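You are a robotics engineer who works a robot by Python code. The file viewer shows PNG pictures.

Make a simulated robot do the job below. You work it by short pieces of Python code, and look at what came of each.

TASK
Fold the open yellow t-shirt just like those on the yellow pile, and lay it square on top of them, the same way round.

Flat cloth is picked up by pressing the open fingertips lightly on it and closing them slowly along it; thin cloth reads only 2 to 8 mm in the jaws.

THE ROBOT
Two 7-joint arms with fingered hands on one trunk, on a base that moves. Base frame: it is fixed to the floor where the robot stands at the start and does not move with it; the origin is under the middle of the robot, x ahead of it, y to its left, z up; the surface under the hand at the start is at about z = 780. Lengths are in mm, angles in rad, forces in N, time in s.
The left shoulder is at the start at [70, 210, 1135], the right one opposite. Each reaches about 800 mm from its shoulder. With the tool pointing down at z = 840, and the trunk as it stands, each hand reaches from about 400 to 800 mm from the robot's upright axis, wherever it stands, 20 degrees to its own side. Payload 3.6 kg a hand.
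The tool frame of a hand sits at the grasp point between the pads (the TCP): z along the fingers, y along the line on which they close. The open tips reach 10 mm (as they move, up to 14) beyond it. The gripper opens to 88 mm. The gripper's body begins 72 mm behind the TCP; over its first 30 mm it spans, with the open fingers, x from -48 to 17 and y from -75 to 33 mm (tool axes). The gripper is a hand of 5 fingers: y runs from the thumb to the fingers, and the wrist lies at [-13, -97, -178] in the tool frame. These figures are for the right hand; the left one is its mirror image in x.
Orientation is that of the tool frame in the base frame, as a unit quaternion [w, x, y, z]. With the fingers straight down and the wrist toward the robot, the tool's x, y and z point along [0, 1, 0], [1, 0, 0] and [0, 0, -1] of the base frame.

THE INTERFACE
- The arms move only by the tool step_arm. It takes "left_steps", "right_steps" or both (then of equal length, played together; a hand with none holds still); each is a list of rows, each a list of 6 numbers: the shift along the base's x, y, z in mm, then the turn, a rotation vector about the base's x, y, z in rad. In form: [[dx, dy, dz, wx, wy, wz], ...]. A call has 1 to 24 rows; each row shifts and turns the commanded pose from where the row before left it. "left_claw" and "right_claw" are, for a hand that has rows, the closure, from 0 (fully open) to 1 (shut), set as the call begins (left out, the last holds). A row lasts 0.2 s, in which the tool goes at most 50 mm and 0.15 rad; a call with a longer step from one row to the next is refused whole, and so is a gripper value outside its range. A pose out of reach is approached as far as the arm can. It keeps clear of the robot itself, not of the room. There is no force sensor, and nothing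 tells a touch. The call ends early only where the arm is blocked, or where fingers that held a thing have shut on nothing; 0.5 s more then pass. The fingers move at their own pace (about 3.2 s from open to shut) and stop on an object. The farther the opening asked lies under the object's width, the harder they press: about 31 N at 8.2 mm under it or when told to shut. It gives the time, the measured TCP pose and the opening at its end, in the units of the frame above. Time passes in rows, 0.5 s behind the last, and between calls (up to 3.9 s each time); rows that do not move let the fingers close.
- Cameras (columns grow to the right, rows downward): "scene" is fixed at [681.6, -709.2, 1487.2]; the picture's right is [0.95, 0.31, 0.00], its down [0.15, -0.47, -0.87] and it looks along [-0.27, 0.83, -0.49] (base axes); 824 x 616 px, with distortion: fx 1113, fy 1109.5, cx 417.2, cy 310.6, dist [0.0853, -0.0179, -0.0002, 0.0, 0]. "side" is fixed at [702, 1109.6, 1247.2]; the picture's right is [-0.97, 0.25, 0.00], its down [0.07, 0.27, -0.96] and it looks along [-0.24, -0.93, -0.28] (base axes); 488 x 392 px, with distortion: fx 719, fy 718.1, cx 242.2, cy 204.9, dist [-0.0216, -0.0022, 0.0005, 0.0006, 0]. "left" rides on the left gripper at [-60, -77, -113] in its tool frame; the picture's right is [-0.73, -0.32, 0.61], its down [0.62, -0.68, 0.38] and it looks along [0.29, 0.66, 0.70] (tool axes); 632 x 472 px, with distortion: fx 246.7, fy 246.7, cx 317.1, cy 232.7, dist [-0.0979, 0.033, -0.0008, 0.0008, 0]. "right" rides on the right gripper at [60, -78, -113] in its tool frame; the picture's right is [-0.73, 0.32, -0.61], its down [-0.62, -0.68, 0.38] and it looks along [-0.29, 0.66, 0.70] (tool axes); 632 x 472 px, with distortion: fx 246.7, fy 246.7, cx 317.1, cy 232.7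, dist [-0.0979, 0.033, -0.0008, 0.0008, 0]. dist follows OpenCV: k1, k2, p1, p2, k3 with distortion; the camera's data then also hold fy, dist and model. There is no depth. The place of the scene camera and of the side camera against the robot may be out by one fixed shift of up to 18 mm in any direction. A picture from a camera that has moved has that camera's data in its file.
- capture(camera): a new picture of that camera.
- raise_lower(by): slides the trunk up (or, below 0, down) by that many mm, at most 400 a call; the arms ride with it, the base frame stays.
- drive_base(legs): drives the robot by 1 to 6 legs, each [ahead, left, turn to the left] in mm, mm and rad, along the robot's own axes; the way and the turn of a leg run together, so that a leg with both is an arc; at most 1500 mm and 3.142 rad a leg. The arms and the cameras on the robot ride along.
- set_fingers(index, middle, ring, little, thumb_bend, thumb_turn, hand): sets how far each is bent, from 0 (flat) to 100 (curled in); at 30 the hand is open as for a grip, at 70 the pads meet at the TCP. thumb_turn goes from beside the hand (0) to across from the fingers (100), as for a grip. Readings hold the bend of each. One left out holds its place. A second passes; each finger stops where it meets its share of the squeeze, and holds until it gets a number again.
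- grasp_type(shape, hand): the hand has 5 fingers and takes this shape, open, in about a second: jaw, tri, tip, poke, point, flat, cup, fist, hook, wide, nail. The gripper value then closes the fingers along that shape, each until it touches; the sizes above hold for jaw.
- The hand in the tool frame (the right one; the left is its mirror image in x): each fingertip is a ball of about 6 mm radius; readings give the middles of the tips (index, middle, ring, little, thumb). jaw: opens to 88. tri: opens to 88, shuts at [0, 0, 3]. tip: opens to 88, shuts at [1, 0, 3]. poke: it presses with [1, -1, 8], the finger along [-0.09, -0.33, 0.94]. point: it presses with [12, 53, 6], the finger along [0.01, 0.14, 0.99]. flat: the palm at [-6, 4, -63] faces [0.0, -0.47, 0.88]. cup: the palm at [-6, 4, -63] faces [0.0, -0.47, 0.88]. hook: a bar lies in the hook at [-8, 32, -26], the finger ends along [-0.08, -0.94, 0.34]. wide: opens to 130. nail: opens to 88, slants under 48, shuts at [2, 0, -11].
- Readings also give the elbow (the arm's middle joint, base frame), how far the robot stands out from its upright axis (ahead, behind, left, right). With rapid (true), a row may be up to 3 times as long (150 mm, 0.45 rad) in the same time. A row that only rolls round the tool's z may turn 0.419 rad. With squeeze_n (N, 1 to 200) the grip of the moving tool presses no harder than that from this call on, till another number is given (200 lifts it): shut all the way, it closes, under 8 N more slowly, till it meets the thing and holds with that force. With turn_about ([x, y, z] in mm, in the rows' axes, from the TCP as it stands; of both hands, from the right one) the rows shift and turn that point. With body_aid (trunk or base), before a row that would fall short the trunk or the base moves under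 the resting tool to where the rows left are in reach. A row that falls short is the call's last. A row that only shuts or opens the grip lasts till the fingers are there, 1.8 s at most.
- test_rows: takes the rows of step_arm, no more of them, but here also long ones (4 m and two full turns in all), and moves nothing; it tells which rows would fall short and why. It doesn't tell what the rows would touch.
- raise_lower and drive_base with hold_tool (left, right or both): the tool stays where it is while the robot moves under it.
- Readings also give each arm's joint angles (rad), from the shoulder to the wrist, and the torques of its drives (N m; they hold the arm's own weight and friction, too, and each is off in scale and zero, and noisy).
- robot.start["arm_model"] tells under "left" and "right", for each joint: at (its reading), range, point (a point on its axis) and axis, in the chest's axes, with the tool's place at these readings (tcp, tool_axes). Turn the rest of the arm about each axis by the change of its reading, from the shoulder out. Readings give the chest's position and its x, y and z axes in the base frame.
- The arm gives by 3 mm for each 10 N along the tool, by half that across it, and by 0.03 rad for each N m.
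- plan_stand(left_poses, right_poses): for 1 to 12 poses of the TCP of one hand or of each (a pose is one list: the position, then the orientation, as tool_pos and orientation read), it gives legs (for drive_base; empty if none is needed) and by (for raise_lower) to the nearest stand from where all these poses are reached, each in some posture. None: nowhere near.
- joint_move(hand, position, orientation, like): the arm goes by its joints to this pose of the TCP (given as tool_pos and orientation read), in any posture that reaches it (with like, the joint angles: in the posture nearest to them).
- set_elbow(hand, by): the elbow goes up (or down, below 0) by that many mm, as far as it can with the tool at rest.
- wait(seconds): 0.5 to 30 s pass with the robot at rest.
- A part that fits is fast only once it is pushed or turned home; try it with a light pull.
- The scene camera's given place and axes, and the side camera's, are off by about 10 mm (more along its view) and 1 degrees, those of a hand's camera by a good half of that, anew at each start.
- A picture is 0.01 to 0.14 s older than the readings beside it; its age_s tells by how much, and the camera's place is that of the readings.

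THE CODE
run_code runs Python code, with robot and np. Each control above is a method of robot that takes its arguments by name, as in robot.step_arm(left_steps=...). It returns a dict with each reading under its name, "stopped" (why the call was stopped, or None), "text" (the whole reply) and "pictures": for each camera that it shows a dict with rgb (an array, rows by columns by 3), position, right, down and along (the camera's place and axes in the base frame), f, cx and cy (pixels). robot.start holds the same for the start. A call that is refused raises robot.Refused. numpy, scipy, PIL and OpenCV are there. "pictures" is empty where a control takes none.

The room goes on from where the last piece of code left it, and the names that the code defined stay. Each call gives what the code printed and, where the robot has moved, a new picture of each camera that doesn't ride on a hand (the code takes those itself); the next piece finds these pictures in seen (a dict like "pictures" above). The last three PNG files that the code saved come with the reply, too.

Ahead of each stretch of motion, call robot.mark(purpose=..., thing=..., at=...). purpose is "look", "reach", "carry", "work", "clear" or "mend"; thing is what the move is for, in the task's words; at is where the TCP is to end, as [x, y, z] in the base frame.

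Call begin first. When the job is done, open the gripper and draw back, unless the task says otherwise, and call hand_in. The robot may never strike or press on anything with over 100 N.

Request:
begin()

```text
The code runs in /workdir/runs/start0.
t: 0.0
left_tool_pos: [384.2, 360.8, 1062.5]
left_orientation: [0.001, 0.707, 0.707, -0.001]
left_width: 87.8
left_shape: jaw
left_bend: [30.0, 30.0, 30.0, 30.0, 30.0, 97.0]
left_fingertips: [[-4.7, 49.0, 1.4], [9.1, 50.6, 3.2], [23.1, 49.9, -1.0], [35.3, 48.0, -15.7], [0.1, -49.6, 0.8]]
left_joint angles: [-1.157, 1.429, 1.616, 2.332, 1.466, -1.412, 0.63]
left_joint torques: [3.44, 3.1, 2.86, -0.7, -0.19, 0.59, 0.09]
left_elbow: [56.0, 518.0, 1130.0]
right_tool_pos: [564.7, -65.6, 1043.6]
right_orientation: [0.0, 0.707, 0.707, -0.001]
right_width: 87.8
right_shape: jaw
right_bend: [30.0, 30.0, 30.0, 30.0, 30.0, 97.0]
right_fingertips: [[5.5, 49.4, 2.1], [-9.3, 49.9, 2.9], [-22.9, 50.2, -0.1], [-36.2, 47.4, -16.1], [-0.3, -49.6, 1.0]]
right_joint angles: [2.084, 0.49, -1.944, 1.761, 1.356, -1.169, 1.337]
right_joint torques: [14.59, -0.74, 6.0, -2.36, -0.44, 0.08, 0.01]
right_elbow: [322.0, -331.0, 1264.0]
trunk travel left (down, up): [-670.0, 270.0]
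robot x, y, heading: [-0.2, -1.2, -0.001]
stands out: [630.0, 270.0, 580.0, 400.0]
chest position: [2.5, 1.2, 1134.4]
chest axes: [[1.0, 0.0, -0.0022], [0.0, 1.0, -0.0011], [0.0022, 0.0011, 1.0]]
at 0 s; pictures: scene, side
```

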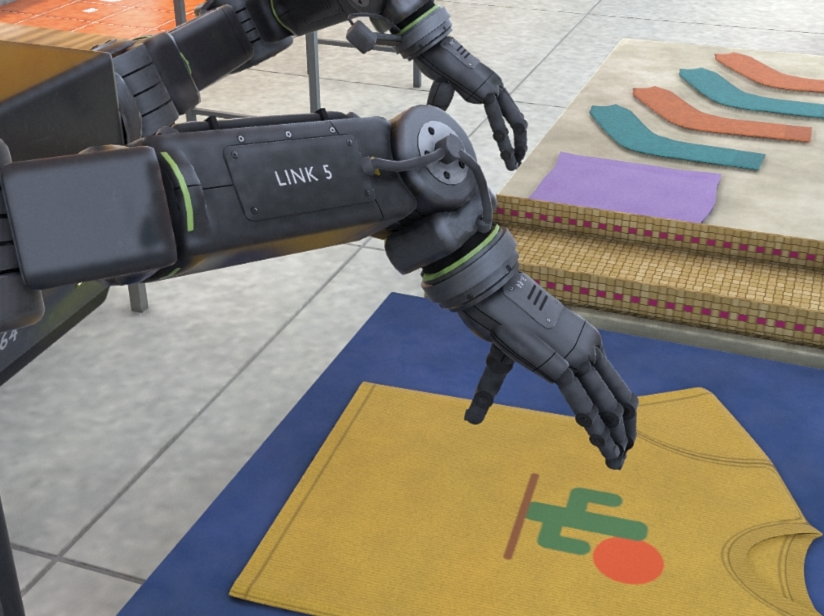

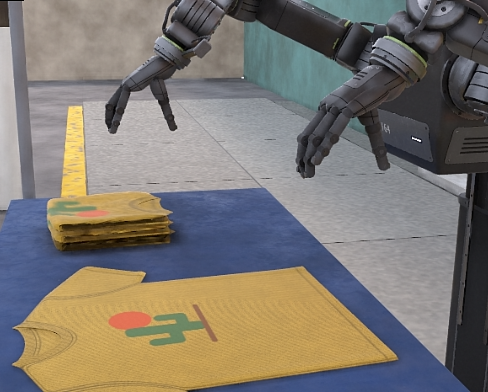

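```python
from PIL import Image
import cv2, json
print(robot.start.keys())
print(robot.start['arm_model'])
P={}
for c in ['left','right','scene','side']:
    r=robot.capture(camera=c)
    P[c]=r['pictures'][c]
    print(c,{k:v for k,v in P[c].items() if k!='rgb'})
def save(p,name,s=2,crop=None):
    im=p['rgb'] if isinstance(p,dict) else p
    if crop: im=im[crop[1]:crop[3],crop[0]:crop[2]]
    Image.fromarray(cv2.resize(np.ascontiguousarray(im),None,fx=s,fy=s,interpolation=cv2.INTER_CUBIC)).save(name)
save(P['left'],'l.png');save(P['right'],'r.png');save(P['side'],'s.png',3)
```

```text
dict_keys(['stopped', 'text', 't', 'left_tool_pos', 'left_orientation', 'left_width', 'left_shape', 'left_bend', 'left_fingertips', 'left_joint angles', 'left_joint torques', 'left_elbow', 'right_tool_pos', 'right_orientation', 'right_width', 'right_shape', 'right_bend', 'right_fingertips', 'right_joint angles', 'right_joint torques', 'right_elbow', 'trunk travel left (down, up)', 'robot x, y, heading', 'stands out', 'chest position', 'chest axes', 'pictures', 'arm_model'])
{'left': {'at': [-1.15785, 1.42995, 1.616, 2.33141, 1.46608, -1.41162, 0.63006], 'range': [[-1.15192, 2.96706], [-0.40143, 2.56563], [-2.56563, 2.56563], [0.03491, 2.51327], [-2.86234, 2.86234], [-1.41372, 1.41372], [-3.00197, 3.00197]], 'point': [[67.5, 141.1, 0.4], [67.5, 209.0, 0.5], [55.7, 300.2, -4.6], [53.9, 516.9, -3.7], [137.1, 486.4, 37.3], [281.9, 371.3, 108.1], [315.2, 371.2, 64.3]], 'axis': [[0.0, -1.0, -0.0011], [0.4034, 0.001, -0.915], [0.1285, -0.9902, 0.0556], [0.444, 0.0073, -0.896], [-0.731, 0.5813, -0.3574], [-0.4689, -0.8084, -0.3557], [-0.6053, 0.0009, 0.796]], 'slides': [False, False, False, False, False, False, False], 'tcp': [379.5, 358.5, -69.3], 'tool_axes': [[-0.0001, 1.0, -0.0012], [1.0, 0.0001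, 0.0044], [0.0044, -0.0012, -1.0]]}, 'right': {'at': [2.08322, 0.49114, -1.94447, 1.76191, 1.35595, -1.17007, 1.33675], 'range': [[-1.15192, 2.96706], [-0.40143, 2.56563], [-2.56563, 2.56563], [0.03491, 2.51327], [-2.86234, 2.86234], [-1.41372, 1.41372], [-3.00197, 3.00197]], 'point': [[67.5, -143.6, 0.1], [67.5, -211.5, 0.1], [138.2, -255.0, 40.0], [319.4, -332.5, 130.1], [382.2, -257.9, 125.1], [462.6, -80.5, 89.2], [495.8, -80.5, 45.4]], 'axis': [[0.0, -1.0, -0.0011], [0.4922, 0.001, -0.8705], [0.7676, -0.4721, 0.4335], [-0.3084, 0.3209, 0.8955], [0.4059, 0.8958, -0.1812], [0.7748, -0.2321, 0.588], [0.6046, 0.0003, -0.7966]], 'slides': [False, False, False, False, False, False, False], 'tcp': [560.1, -67.9, -88.3], 'tool_axes': [[0.0, 1.0, 0.0004], [1.0, 0.0, 0.0035], [0.0035, 0.0004, -1.0]]}}
left {'position': array([ 306.9,  301.6, 1176.7]), 'right': array([-0.3229, -0.7283, -0.6044]), 'down': array([-0.6814,  0.6221, -0.3856]), 'along': array([ 0.6568,  0.2873, -0.6971]), 'f': 246.7, 'cx': 317.1, 'cy': 232.7, 'fy': 246.7, 'dist': array([-0.0979,  0.033 , -0.0008,  0.0008,  0.    ]), 'model': 'radial', 'age_s': 0.128}
right {'position': array([ 487.6,   -5.2, 1157.1]), 'right': array([ 0.3236, -0.7247,  0.6083]), 'down': array([-0.6816, -0.6245, -0.3813]), 'along': array([ 0.6562, -0.2913, -0.6961]), 'f': 246.7, 'cx': 317.1, 'cy': 232.7, 'fy': 246.7, 'dist': array([-0.0979,  0.033 , -0.0008,  0.0008,  0.    ]), 'model': 'radial', 'age_s': 0.108}
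scene {'position': array([ 681.6, -709.2, 1487.2]), 'right': array([0.9518, 0.3066, 0.    ]), 'down': array([ 0.1518, -0.4712, -0.8689]), 'along': array([-0.2664,  0.827 , -0.495 ]), 'f': 1113.0, 'cx': 417.2, 'cy': 310.6, 'fy': 1109.5, 'dist': array([ 0.0853, -0.0179, -0.0002,  0.    ,  0.    ]), 'model': 'radial', 'age_s': 0.133}
side {'position': array([ 702. , 1109.6, 1247.2]), 'right': array([-0.9672,  0.254 ,  0.    ]), 'down': array([ 0.0709,  0.2701, -0.9602]), 'along': array([-0.2439, -0.9287, -0.2793]), 'f': 719.0, 'cx': 242.2, 'cy': 204.9, 'fy': 718.1, 'dist': array([-0.0216, -0.0022,  0.0005,  0.0006,  0.    ]), 'model': 'radial', 'age_s': 0.106}
at 0 s; pictures: l.png, r.png, s.png
```

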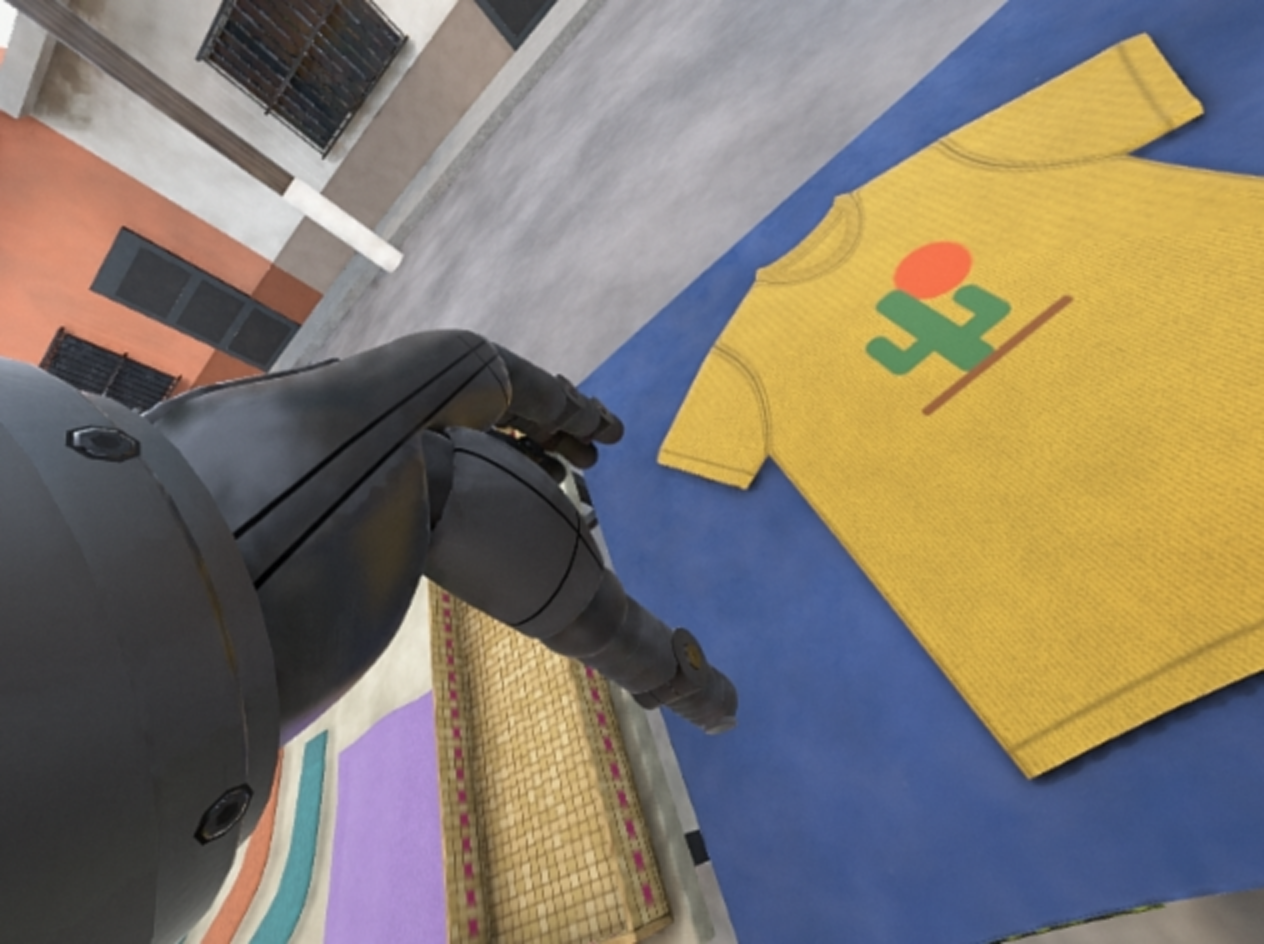

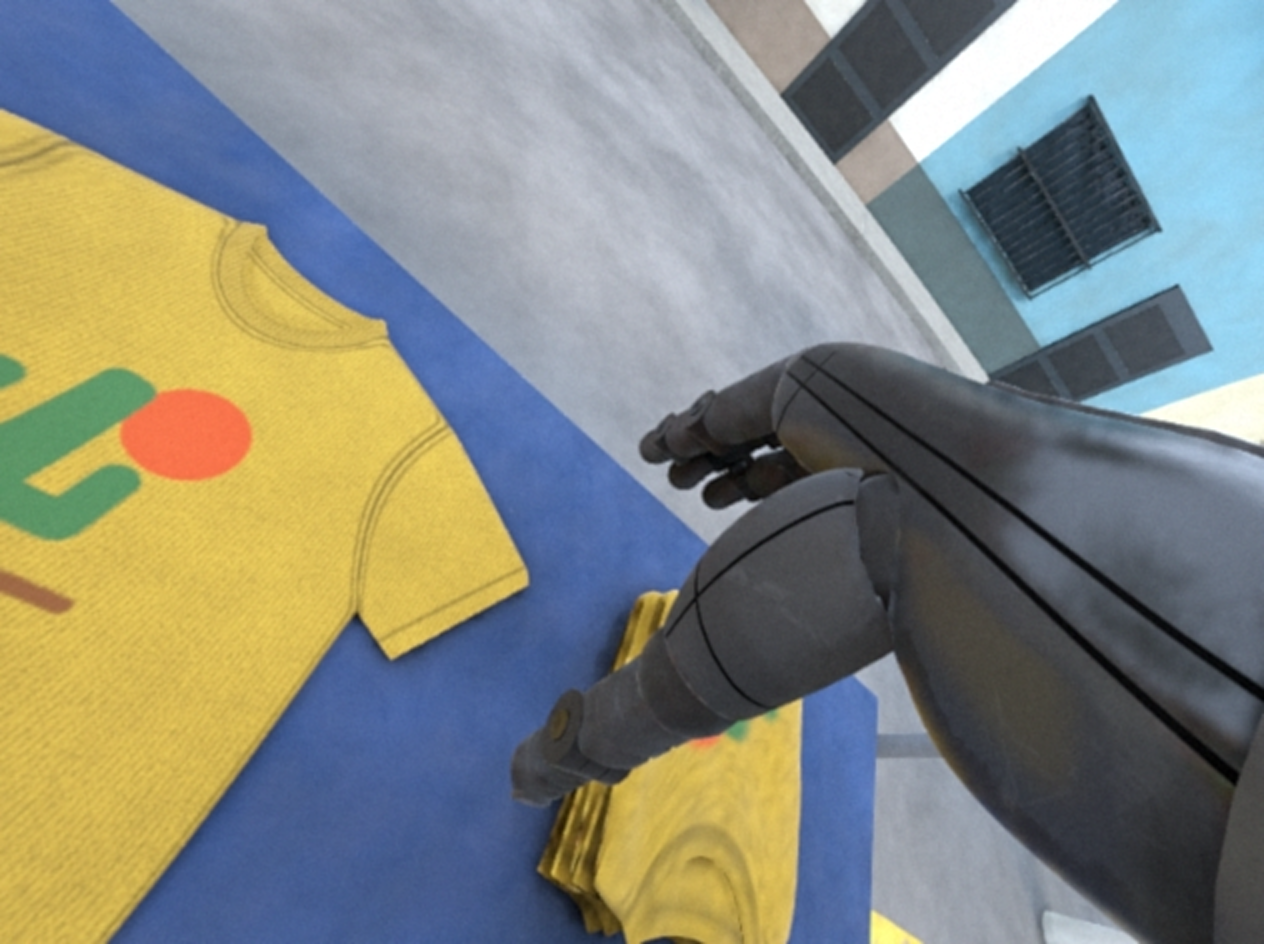

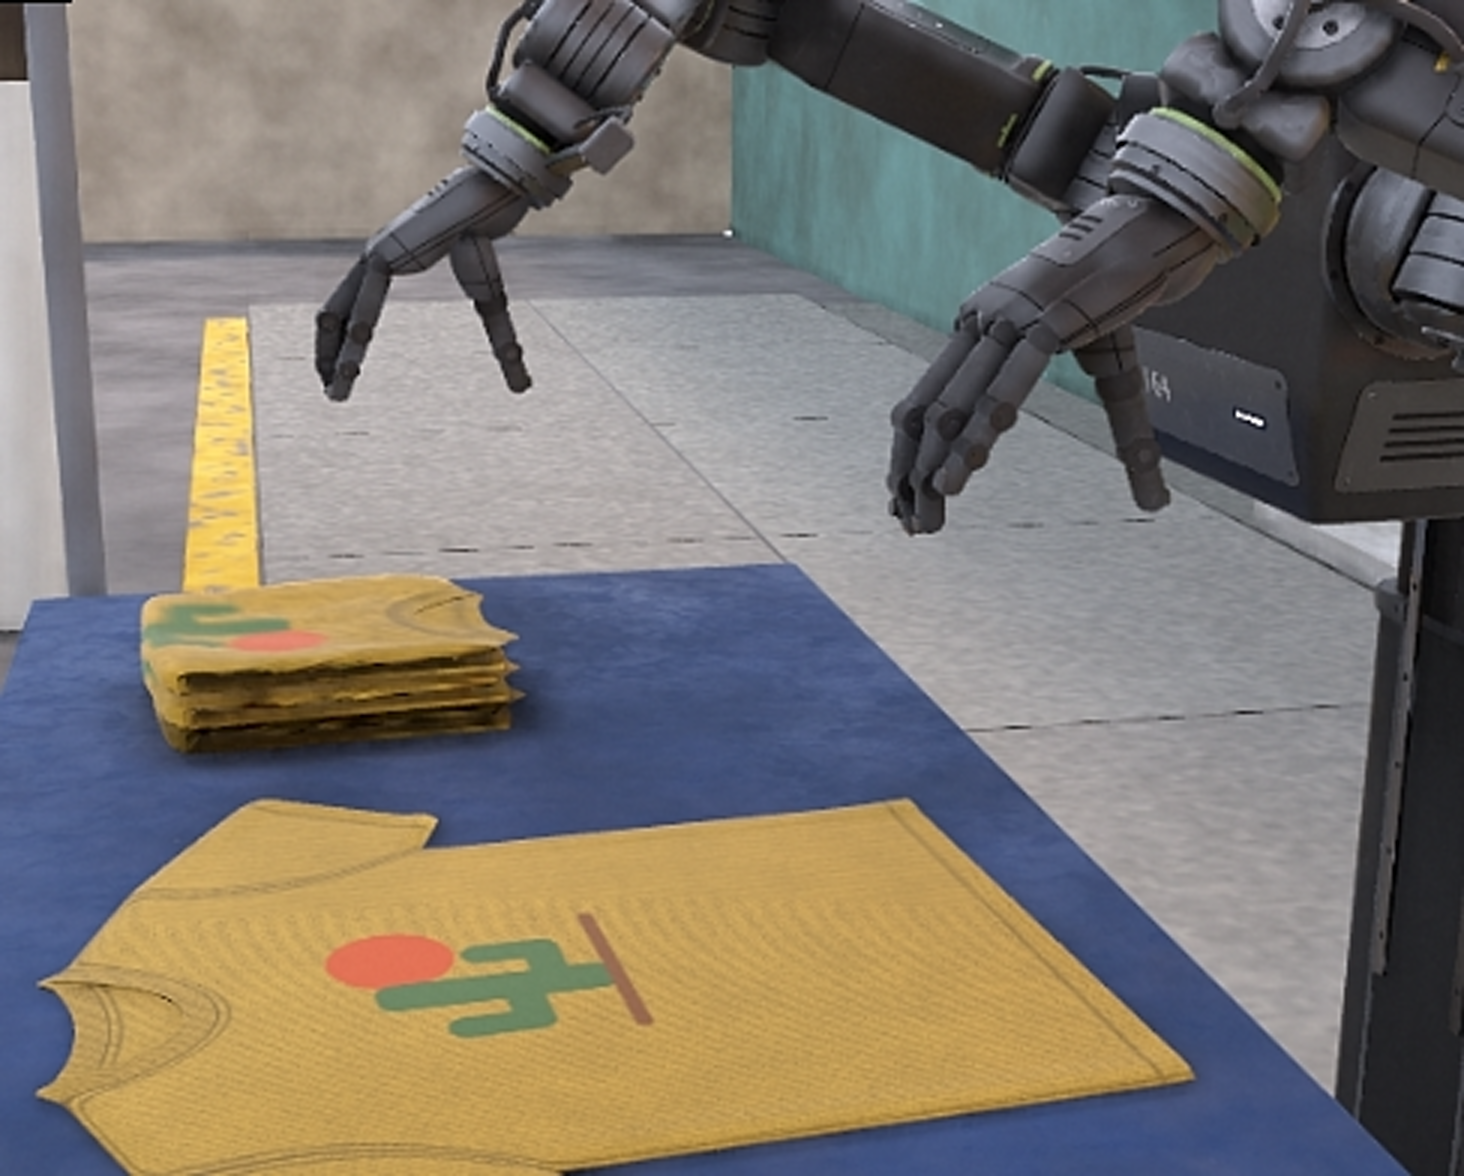

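```python
def proj(p,X):
    X=np.asarray(X,float); d=X-p['position']
    x=d@p['right'];y=d@p['down'];z=d@p['along']
    z=np.where(z<1,np.nan,z)
    a=x/z;b=y/z;r2=a*a+b*b
    k1,k2,p1,p2,k3=p['dist']
    f=1+k1*r2+k2*r2**2+k3*r2**3
    aa=a*f+2*p1*a*b+p2*(r2+2*a*a);bb=b*f+p1*(r2+2*b*b)+2*p2*a*b
    return np.stack([p['f']*aa+p['cx'],p['fy']*bb+p['cy']],-1)
def ray(p,uv):
    K=np.array([[p['f'],0,p['cx']],[0,p['fy'],p['cy']],[0,0,1]])
    n=cv2.undistortPointsIter(np.array(uv,float).reshape(-1,1,2),K,np.array(p['dist']),None,None,(3,100,1e-9)).reshape(-1,2)
    d=n[:,:1]*p['right']+n[:,1:]*p['down']+p['along']
    return d/np.linalg.norm(d,axis=1,keepdims=True)
def onz(p,uv,z=782):
    d=ray(p,uv);t=(z-p['position'][2])/d[:,2]
    return p['position']+d*t[:,None]
def tri(obs):
    A=np.zeros((3,3));b=np.zeros(3);L=[]
    for p,uv in obs:
        d=ray(p,[uv])[0];M=np.eye(3)-np.outer(d,d);A+=M;b+=M@p['position'];L.append((M,p['position']))
    X=np.linalg.solve(A,b)
    return X.round(1),[round(float(np.linalg.norm(M@(X-o))),1) for M,o in L]
def ortho(p,z=782,xr=(200,1000),yr=(-750,500),s=1.0,grid=True):
    xs=np.arange(xr[1],xr[0],-1/s);ys=np.arange(yr[1],yr[0],-1/s)
    X,Y=np.meshgrid(xs,ys,indexing='ij')
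    uv=proj(p,np.stack([X,Y,np.full_like(X,z)],-1)).astype(np.float32)
    uv=np.nan_to_num(uv,nan=-100)
    im=cv2.remap(np.ascontiguousarray(p['rgb']),uv[...,0],uv[...,1],cv2.INTER_CUBIC)
    if grid:
        o=im.copy()
        for x in range(int(np.ceil(xr[0]/50)*50),int(xr[1])+1,50):
            r=int((xr[1]-x)*s);cv2.line(o,(0,r),(im.shape[1],r),(255,255,255),1)
        for y in range(int(np.ceil(yr[0]/50)*50),int(yr[1])+1,50):
            c=int((yr[1]-y)*s);cv2.line(o,(c,0),(c,im.shape[0]),(255,255,255),1)
        im=cv2.addWeighted(im,.75,o,.25,0)
        for x in range(int(np.ceil(xr[0]/50)*50),int(xr[1])+1,50):
            cv2.putText(im,str(x),(2,int((xr[1]-x)*s)+4),0,.4,(255,255,255),1)
        for y in range(int(np.ceil(yr[0]/50)*50),int(yr[1])+1,50):
            cv2.putText(im,str(y),(int((yr[1]-y)*s)-14,12),0,.4,(255,255,255),1)
    return im
P0=dict(P)
Image.fromarray(ortho(P['left'])).save('a.png')
Image.fromarray(ortho(P['right'])).save('b.png')
Image.fromarray(np.vstack([ortho(P['scene']),ortho(P['side'])])).save('c.png')
```

```text
at 0 s; pictures: a.png, b.png, c.png
```

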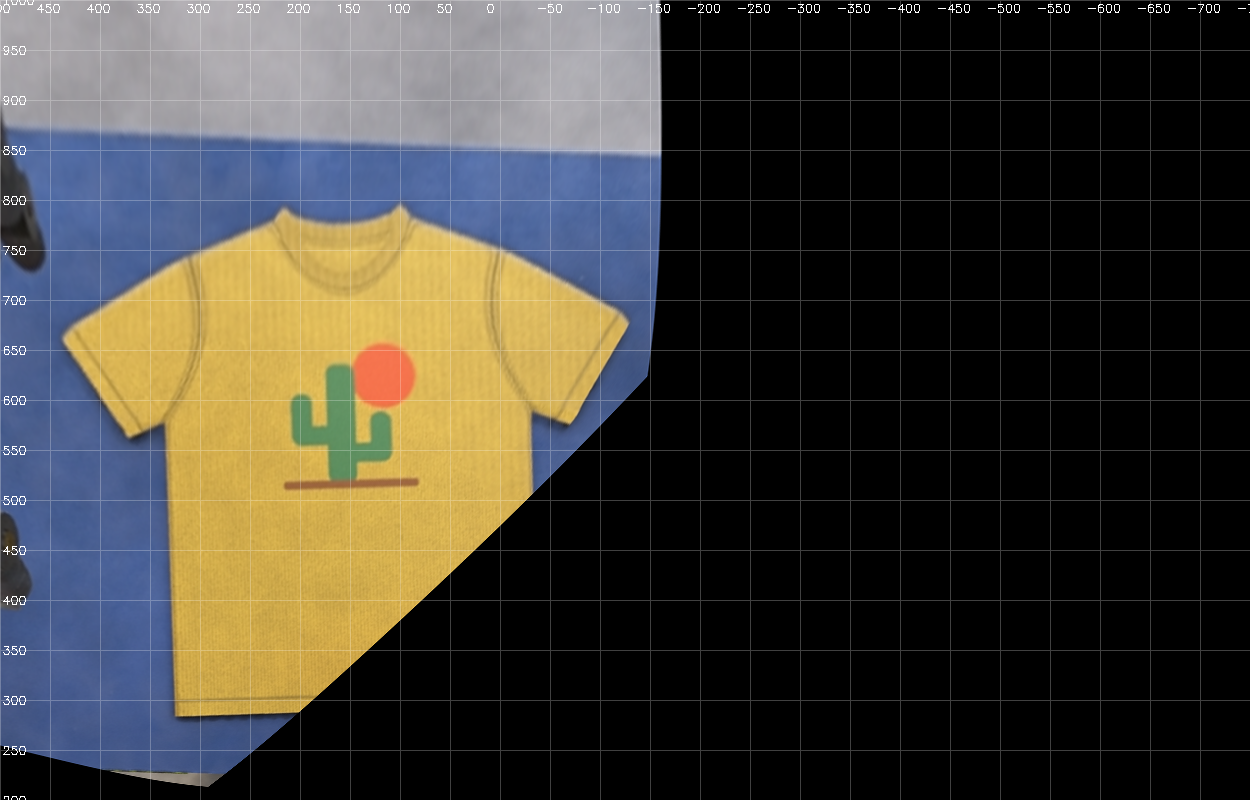

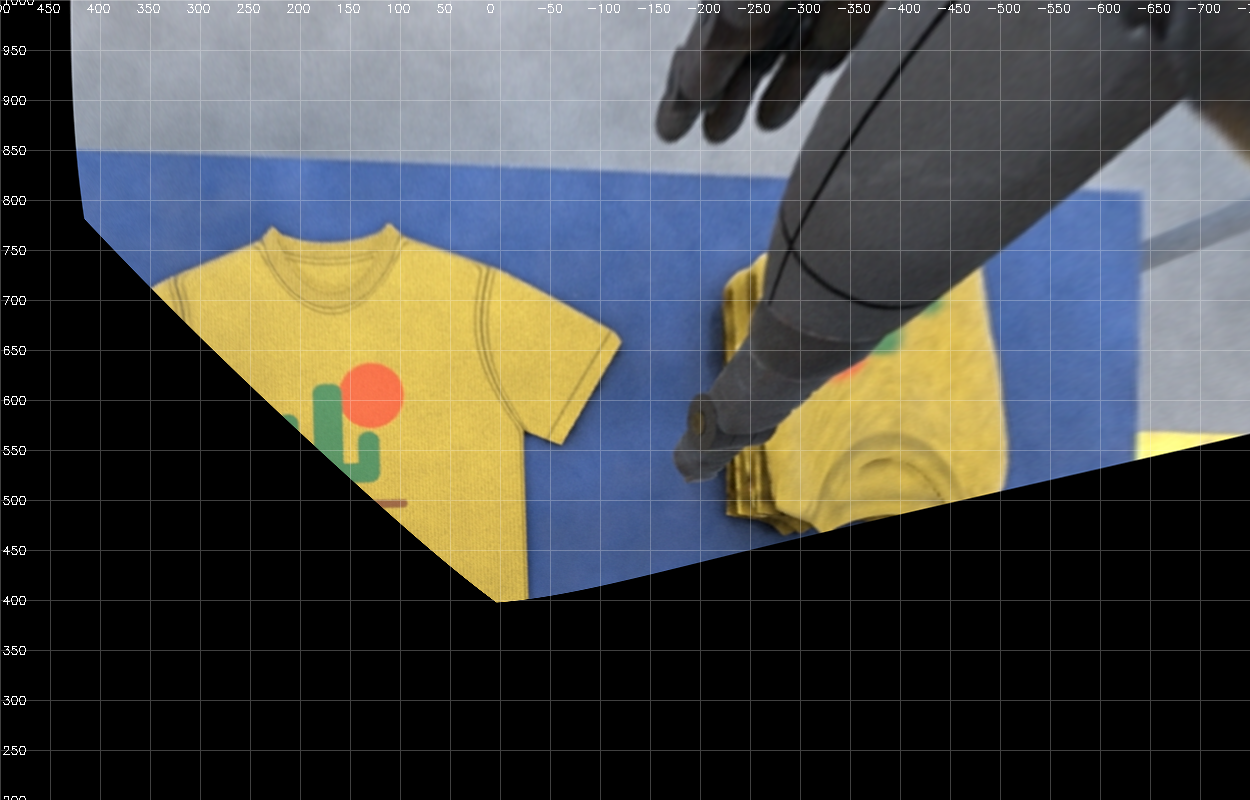

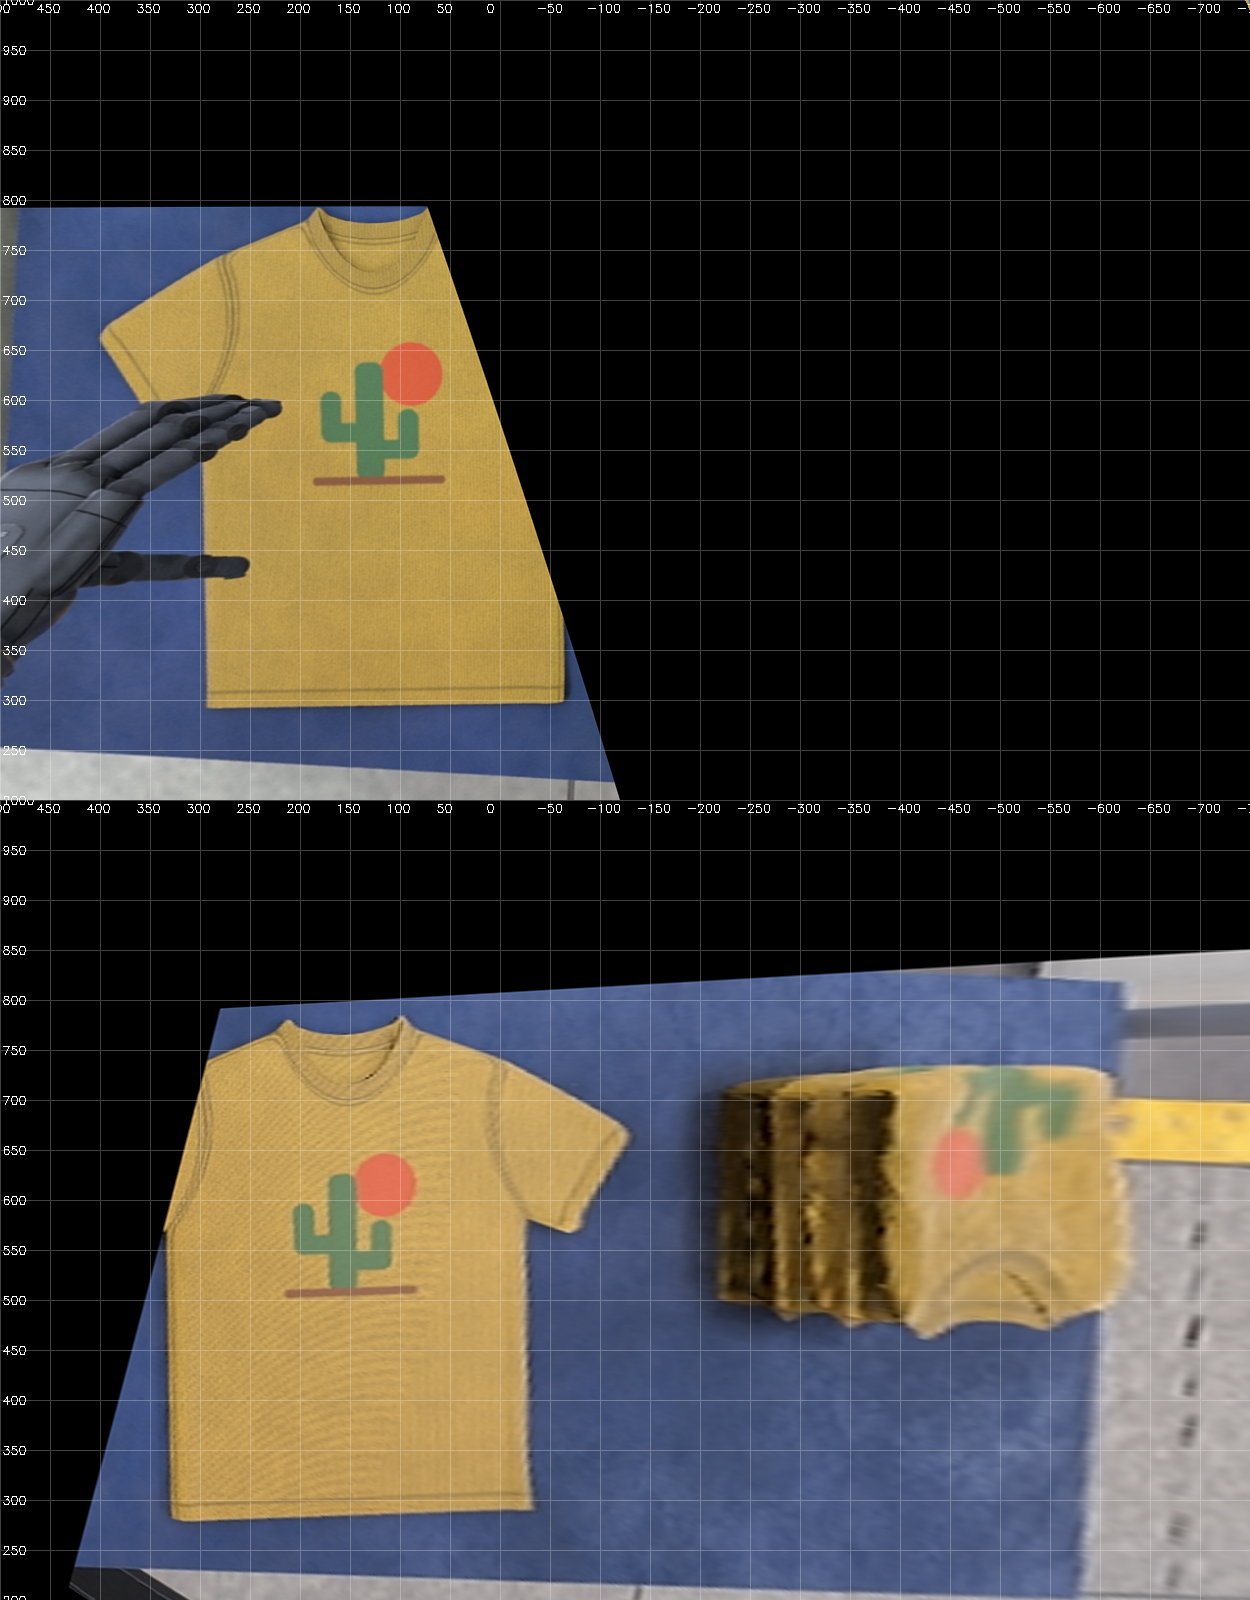

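```python
def avg(c,n=6):
    ps=[robot.capture(camera=c)['pictures'][c] for _ in range(n)]
    p=dict(ps[-1]);p['rgb']=np.mean([q['rgb'].astype(float) for q in ps],0).round().astype(np.uint8);return p
S=avg('side');R=avg('right');
im=S['rgb'][180:260,35:190].astype(float)/255
save((im**0.6*255).astype(np.uint8),'a.png',9)
im=R['rgb'][280:472,250:440].astype(float)/255
save((im**0.8*255).astype(np.uint8),'b.png',6)
save(avg('scene'),'c.png',3,(480,360,824,616))
```

```text
at 0 s; pictures: a.png, b.png, c.png
```

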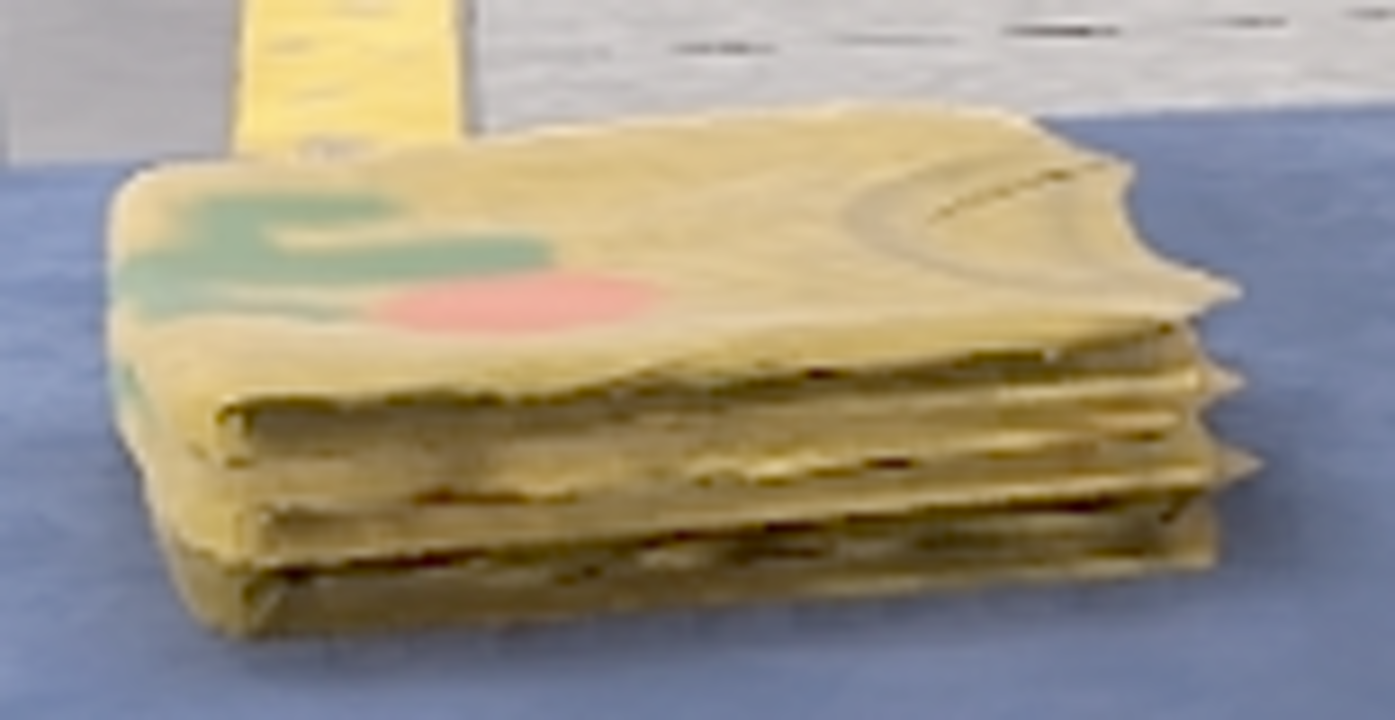

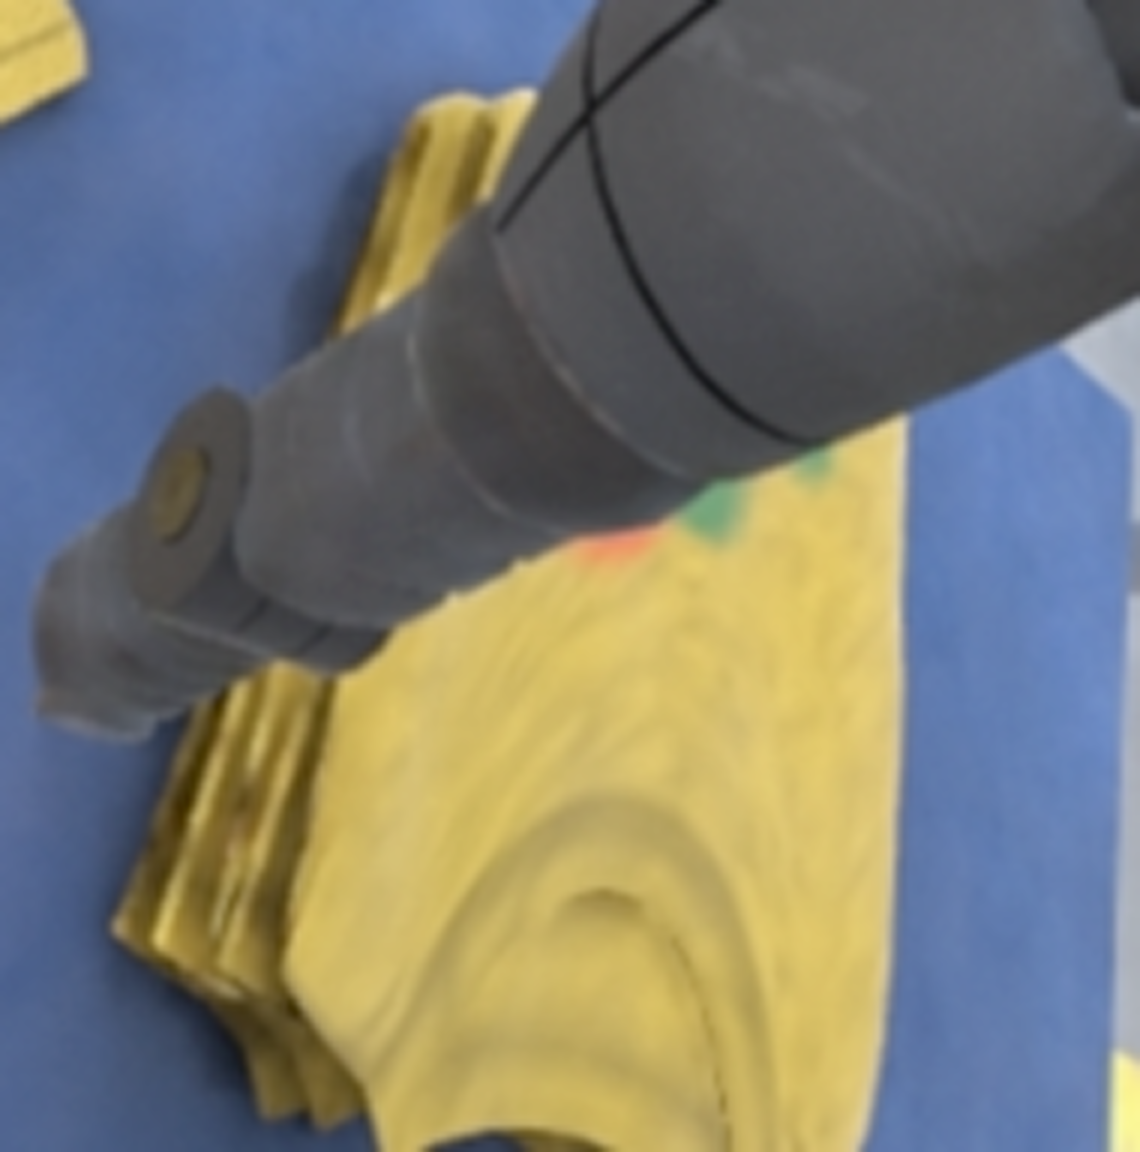

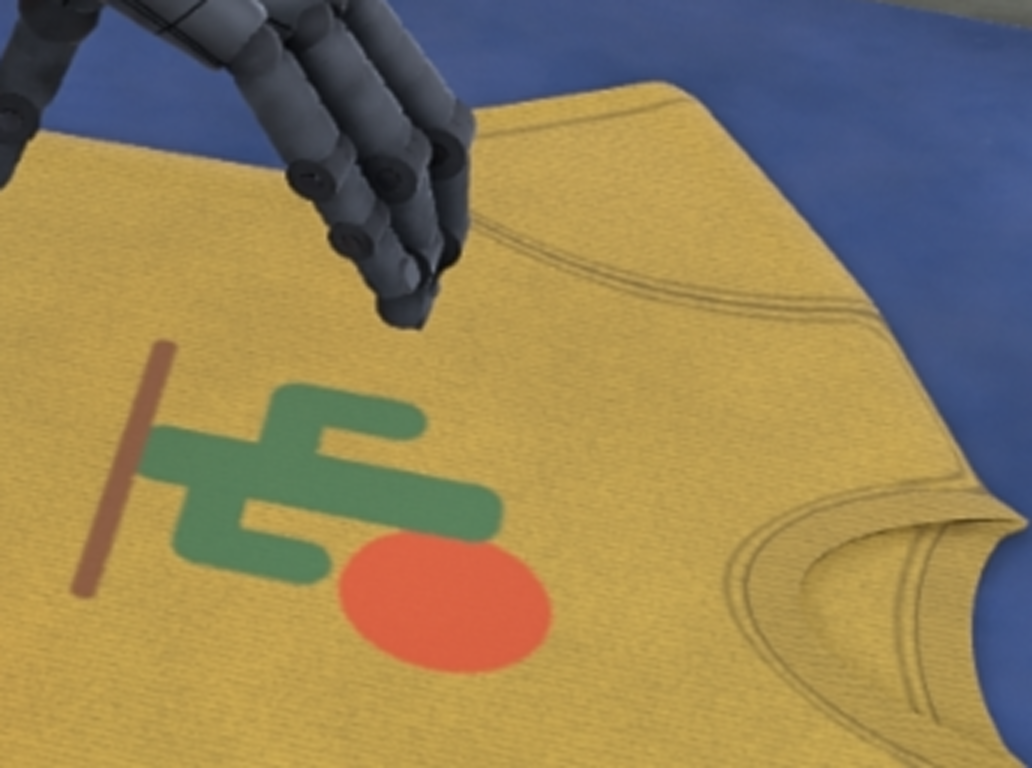

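```python
import time,os
print(os.cpu_count())
from scipy.spatial.transform import Rotation as Rot
def ony(p,uv,y):
    d=ray(p,uv);t=(y-p['position'][1])/d[:,1]
    return p['position']+d*t[:,None]
print('chest corner',[ony(S,[[435,173]],y).round() for y in (100,130,160)])
print('column',[ony(S,[[460,200],[447,360]],y).round() for y in (0,60)])
# told fingertips against the pictures
def Rq(q): return Rot.from_quat([q[1],q[2],q[3],q[0]]).as_matrix()
def qR(R):
    q=Rot.from_matrix(R).as_quat();return [float(q[3]),float(q[0]),float(q[1]),float(q[2])]
def tips(r,h): return np.array(r[h+'_tool_pos'])+np.array(r[h+'_fingertips'])@Rq(r[h+'_orientation']).T
for c,s in (('scene',2),('side',3)):
    p=P0[c];im=cv2.resize(p['rgb'],None,fx=s,fy=s,interpolation=cv2.INTER_CUBIC)
    for h in ('left','right'):
        for u in proj(p,tips(robot.start,h)):
            cv2.circle(im,tuple(((u+.5)*s-.5).round().astype(int)),3,(255,0,0),-1)
    Image.fromarray(im).save(c+'.png')
def Ryaw(a,tilt=0,pitch=0):
    R0=np.array([[0,1,0],[1,0,0],[0,0,-1.]]).T
    return Rot.from_euler('z',a,degrees=True).as_matrix()@R0@Rot.from_euler('y',tilt,degrees=True).as_matrix()@Rot.from_euler('x',pitch,degrees=True).as_matrix()
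for x in (700,750,800,850,900,1000):
    r=robot.plan_stand(left_poses=[[x,210,790]+qR(Ryaw(0))],right_poses=[[x,-210,790]+qR(Ryaw(0))])
    print(x,r['text'])
```

```text
2
chest corner [array([[116., 100., 973.]]), array([[133., 130., 982.]]), array([[151., 160., 990.]])]
column [array([[  3.,   0., 893.],
       [  0.,   0., 570.]]), array([[ 41.,  60., 912.],
       [ 38.,  60., 606.]])]
700 legs: [[75.0, 0.0, 0.0]]
by: -100.0
750 legs: [[150.0, 0.0, 0.0]]
by: 0.0
800 legs: [[225.0, 0.0, 0.0]]
by: 0.0
850 legs: [[225.0, 0.0, 0.0]]
by: -100.0
900 legs: [[225.0, 0.0, 0.0]]
by: -100.0
1000 legs: None
by: None
at 0 s; pictures: scene, side, scene.png, side.png
```

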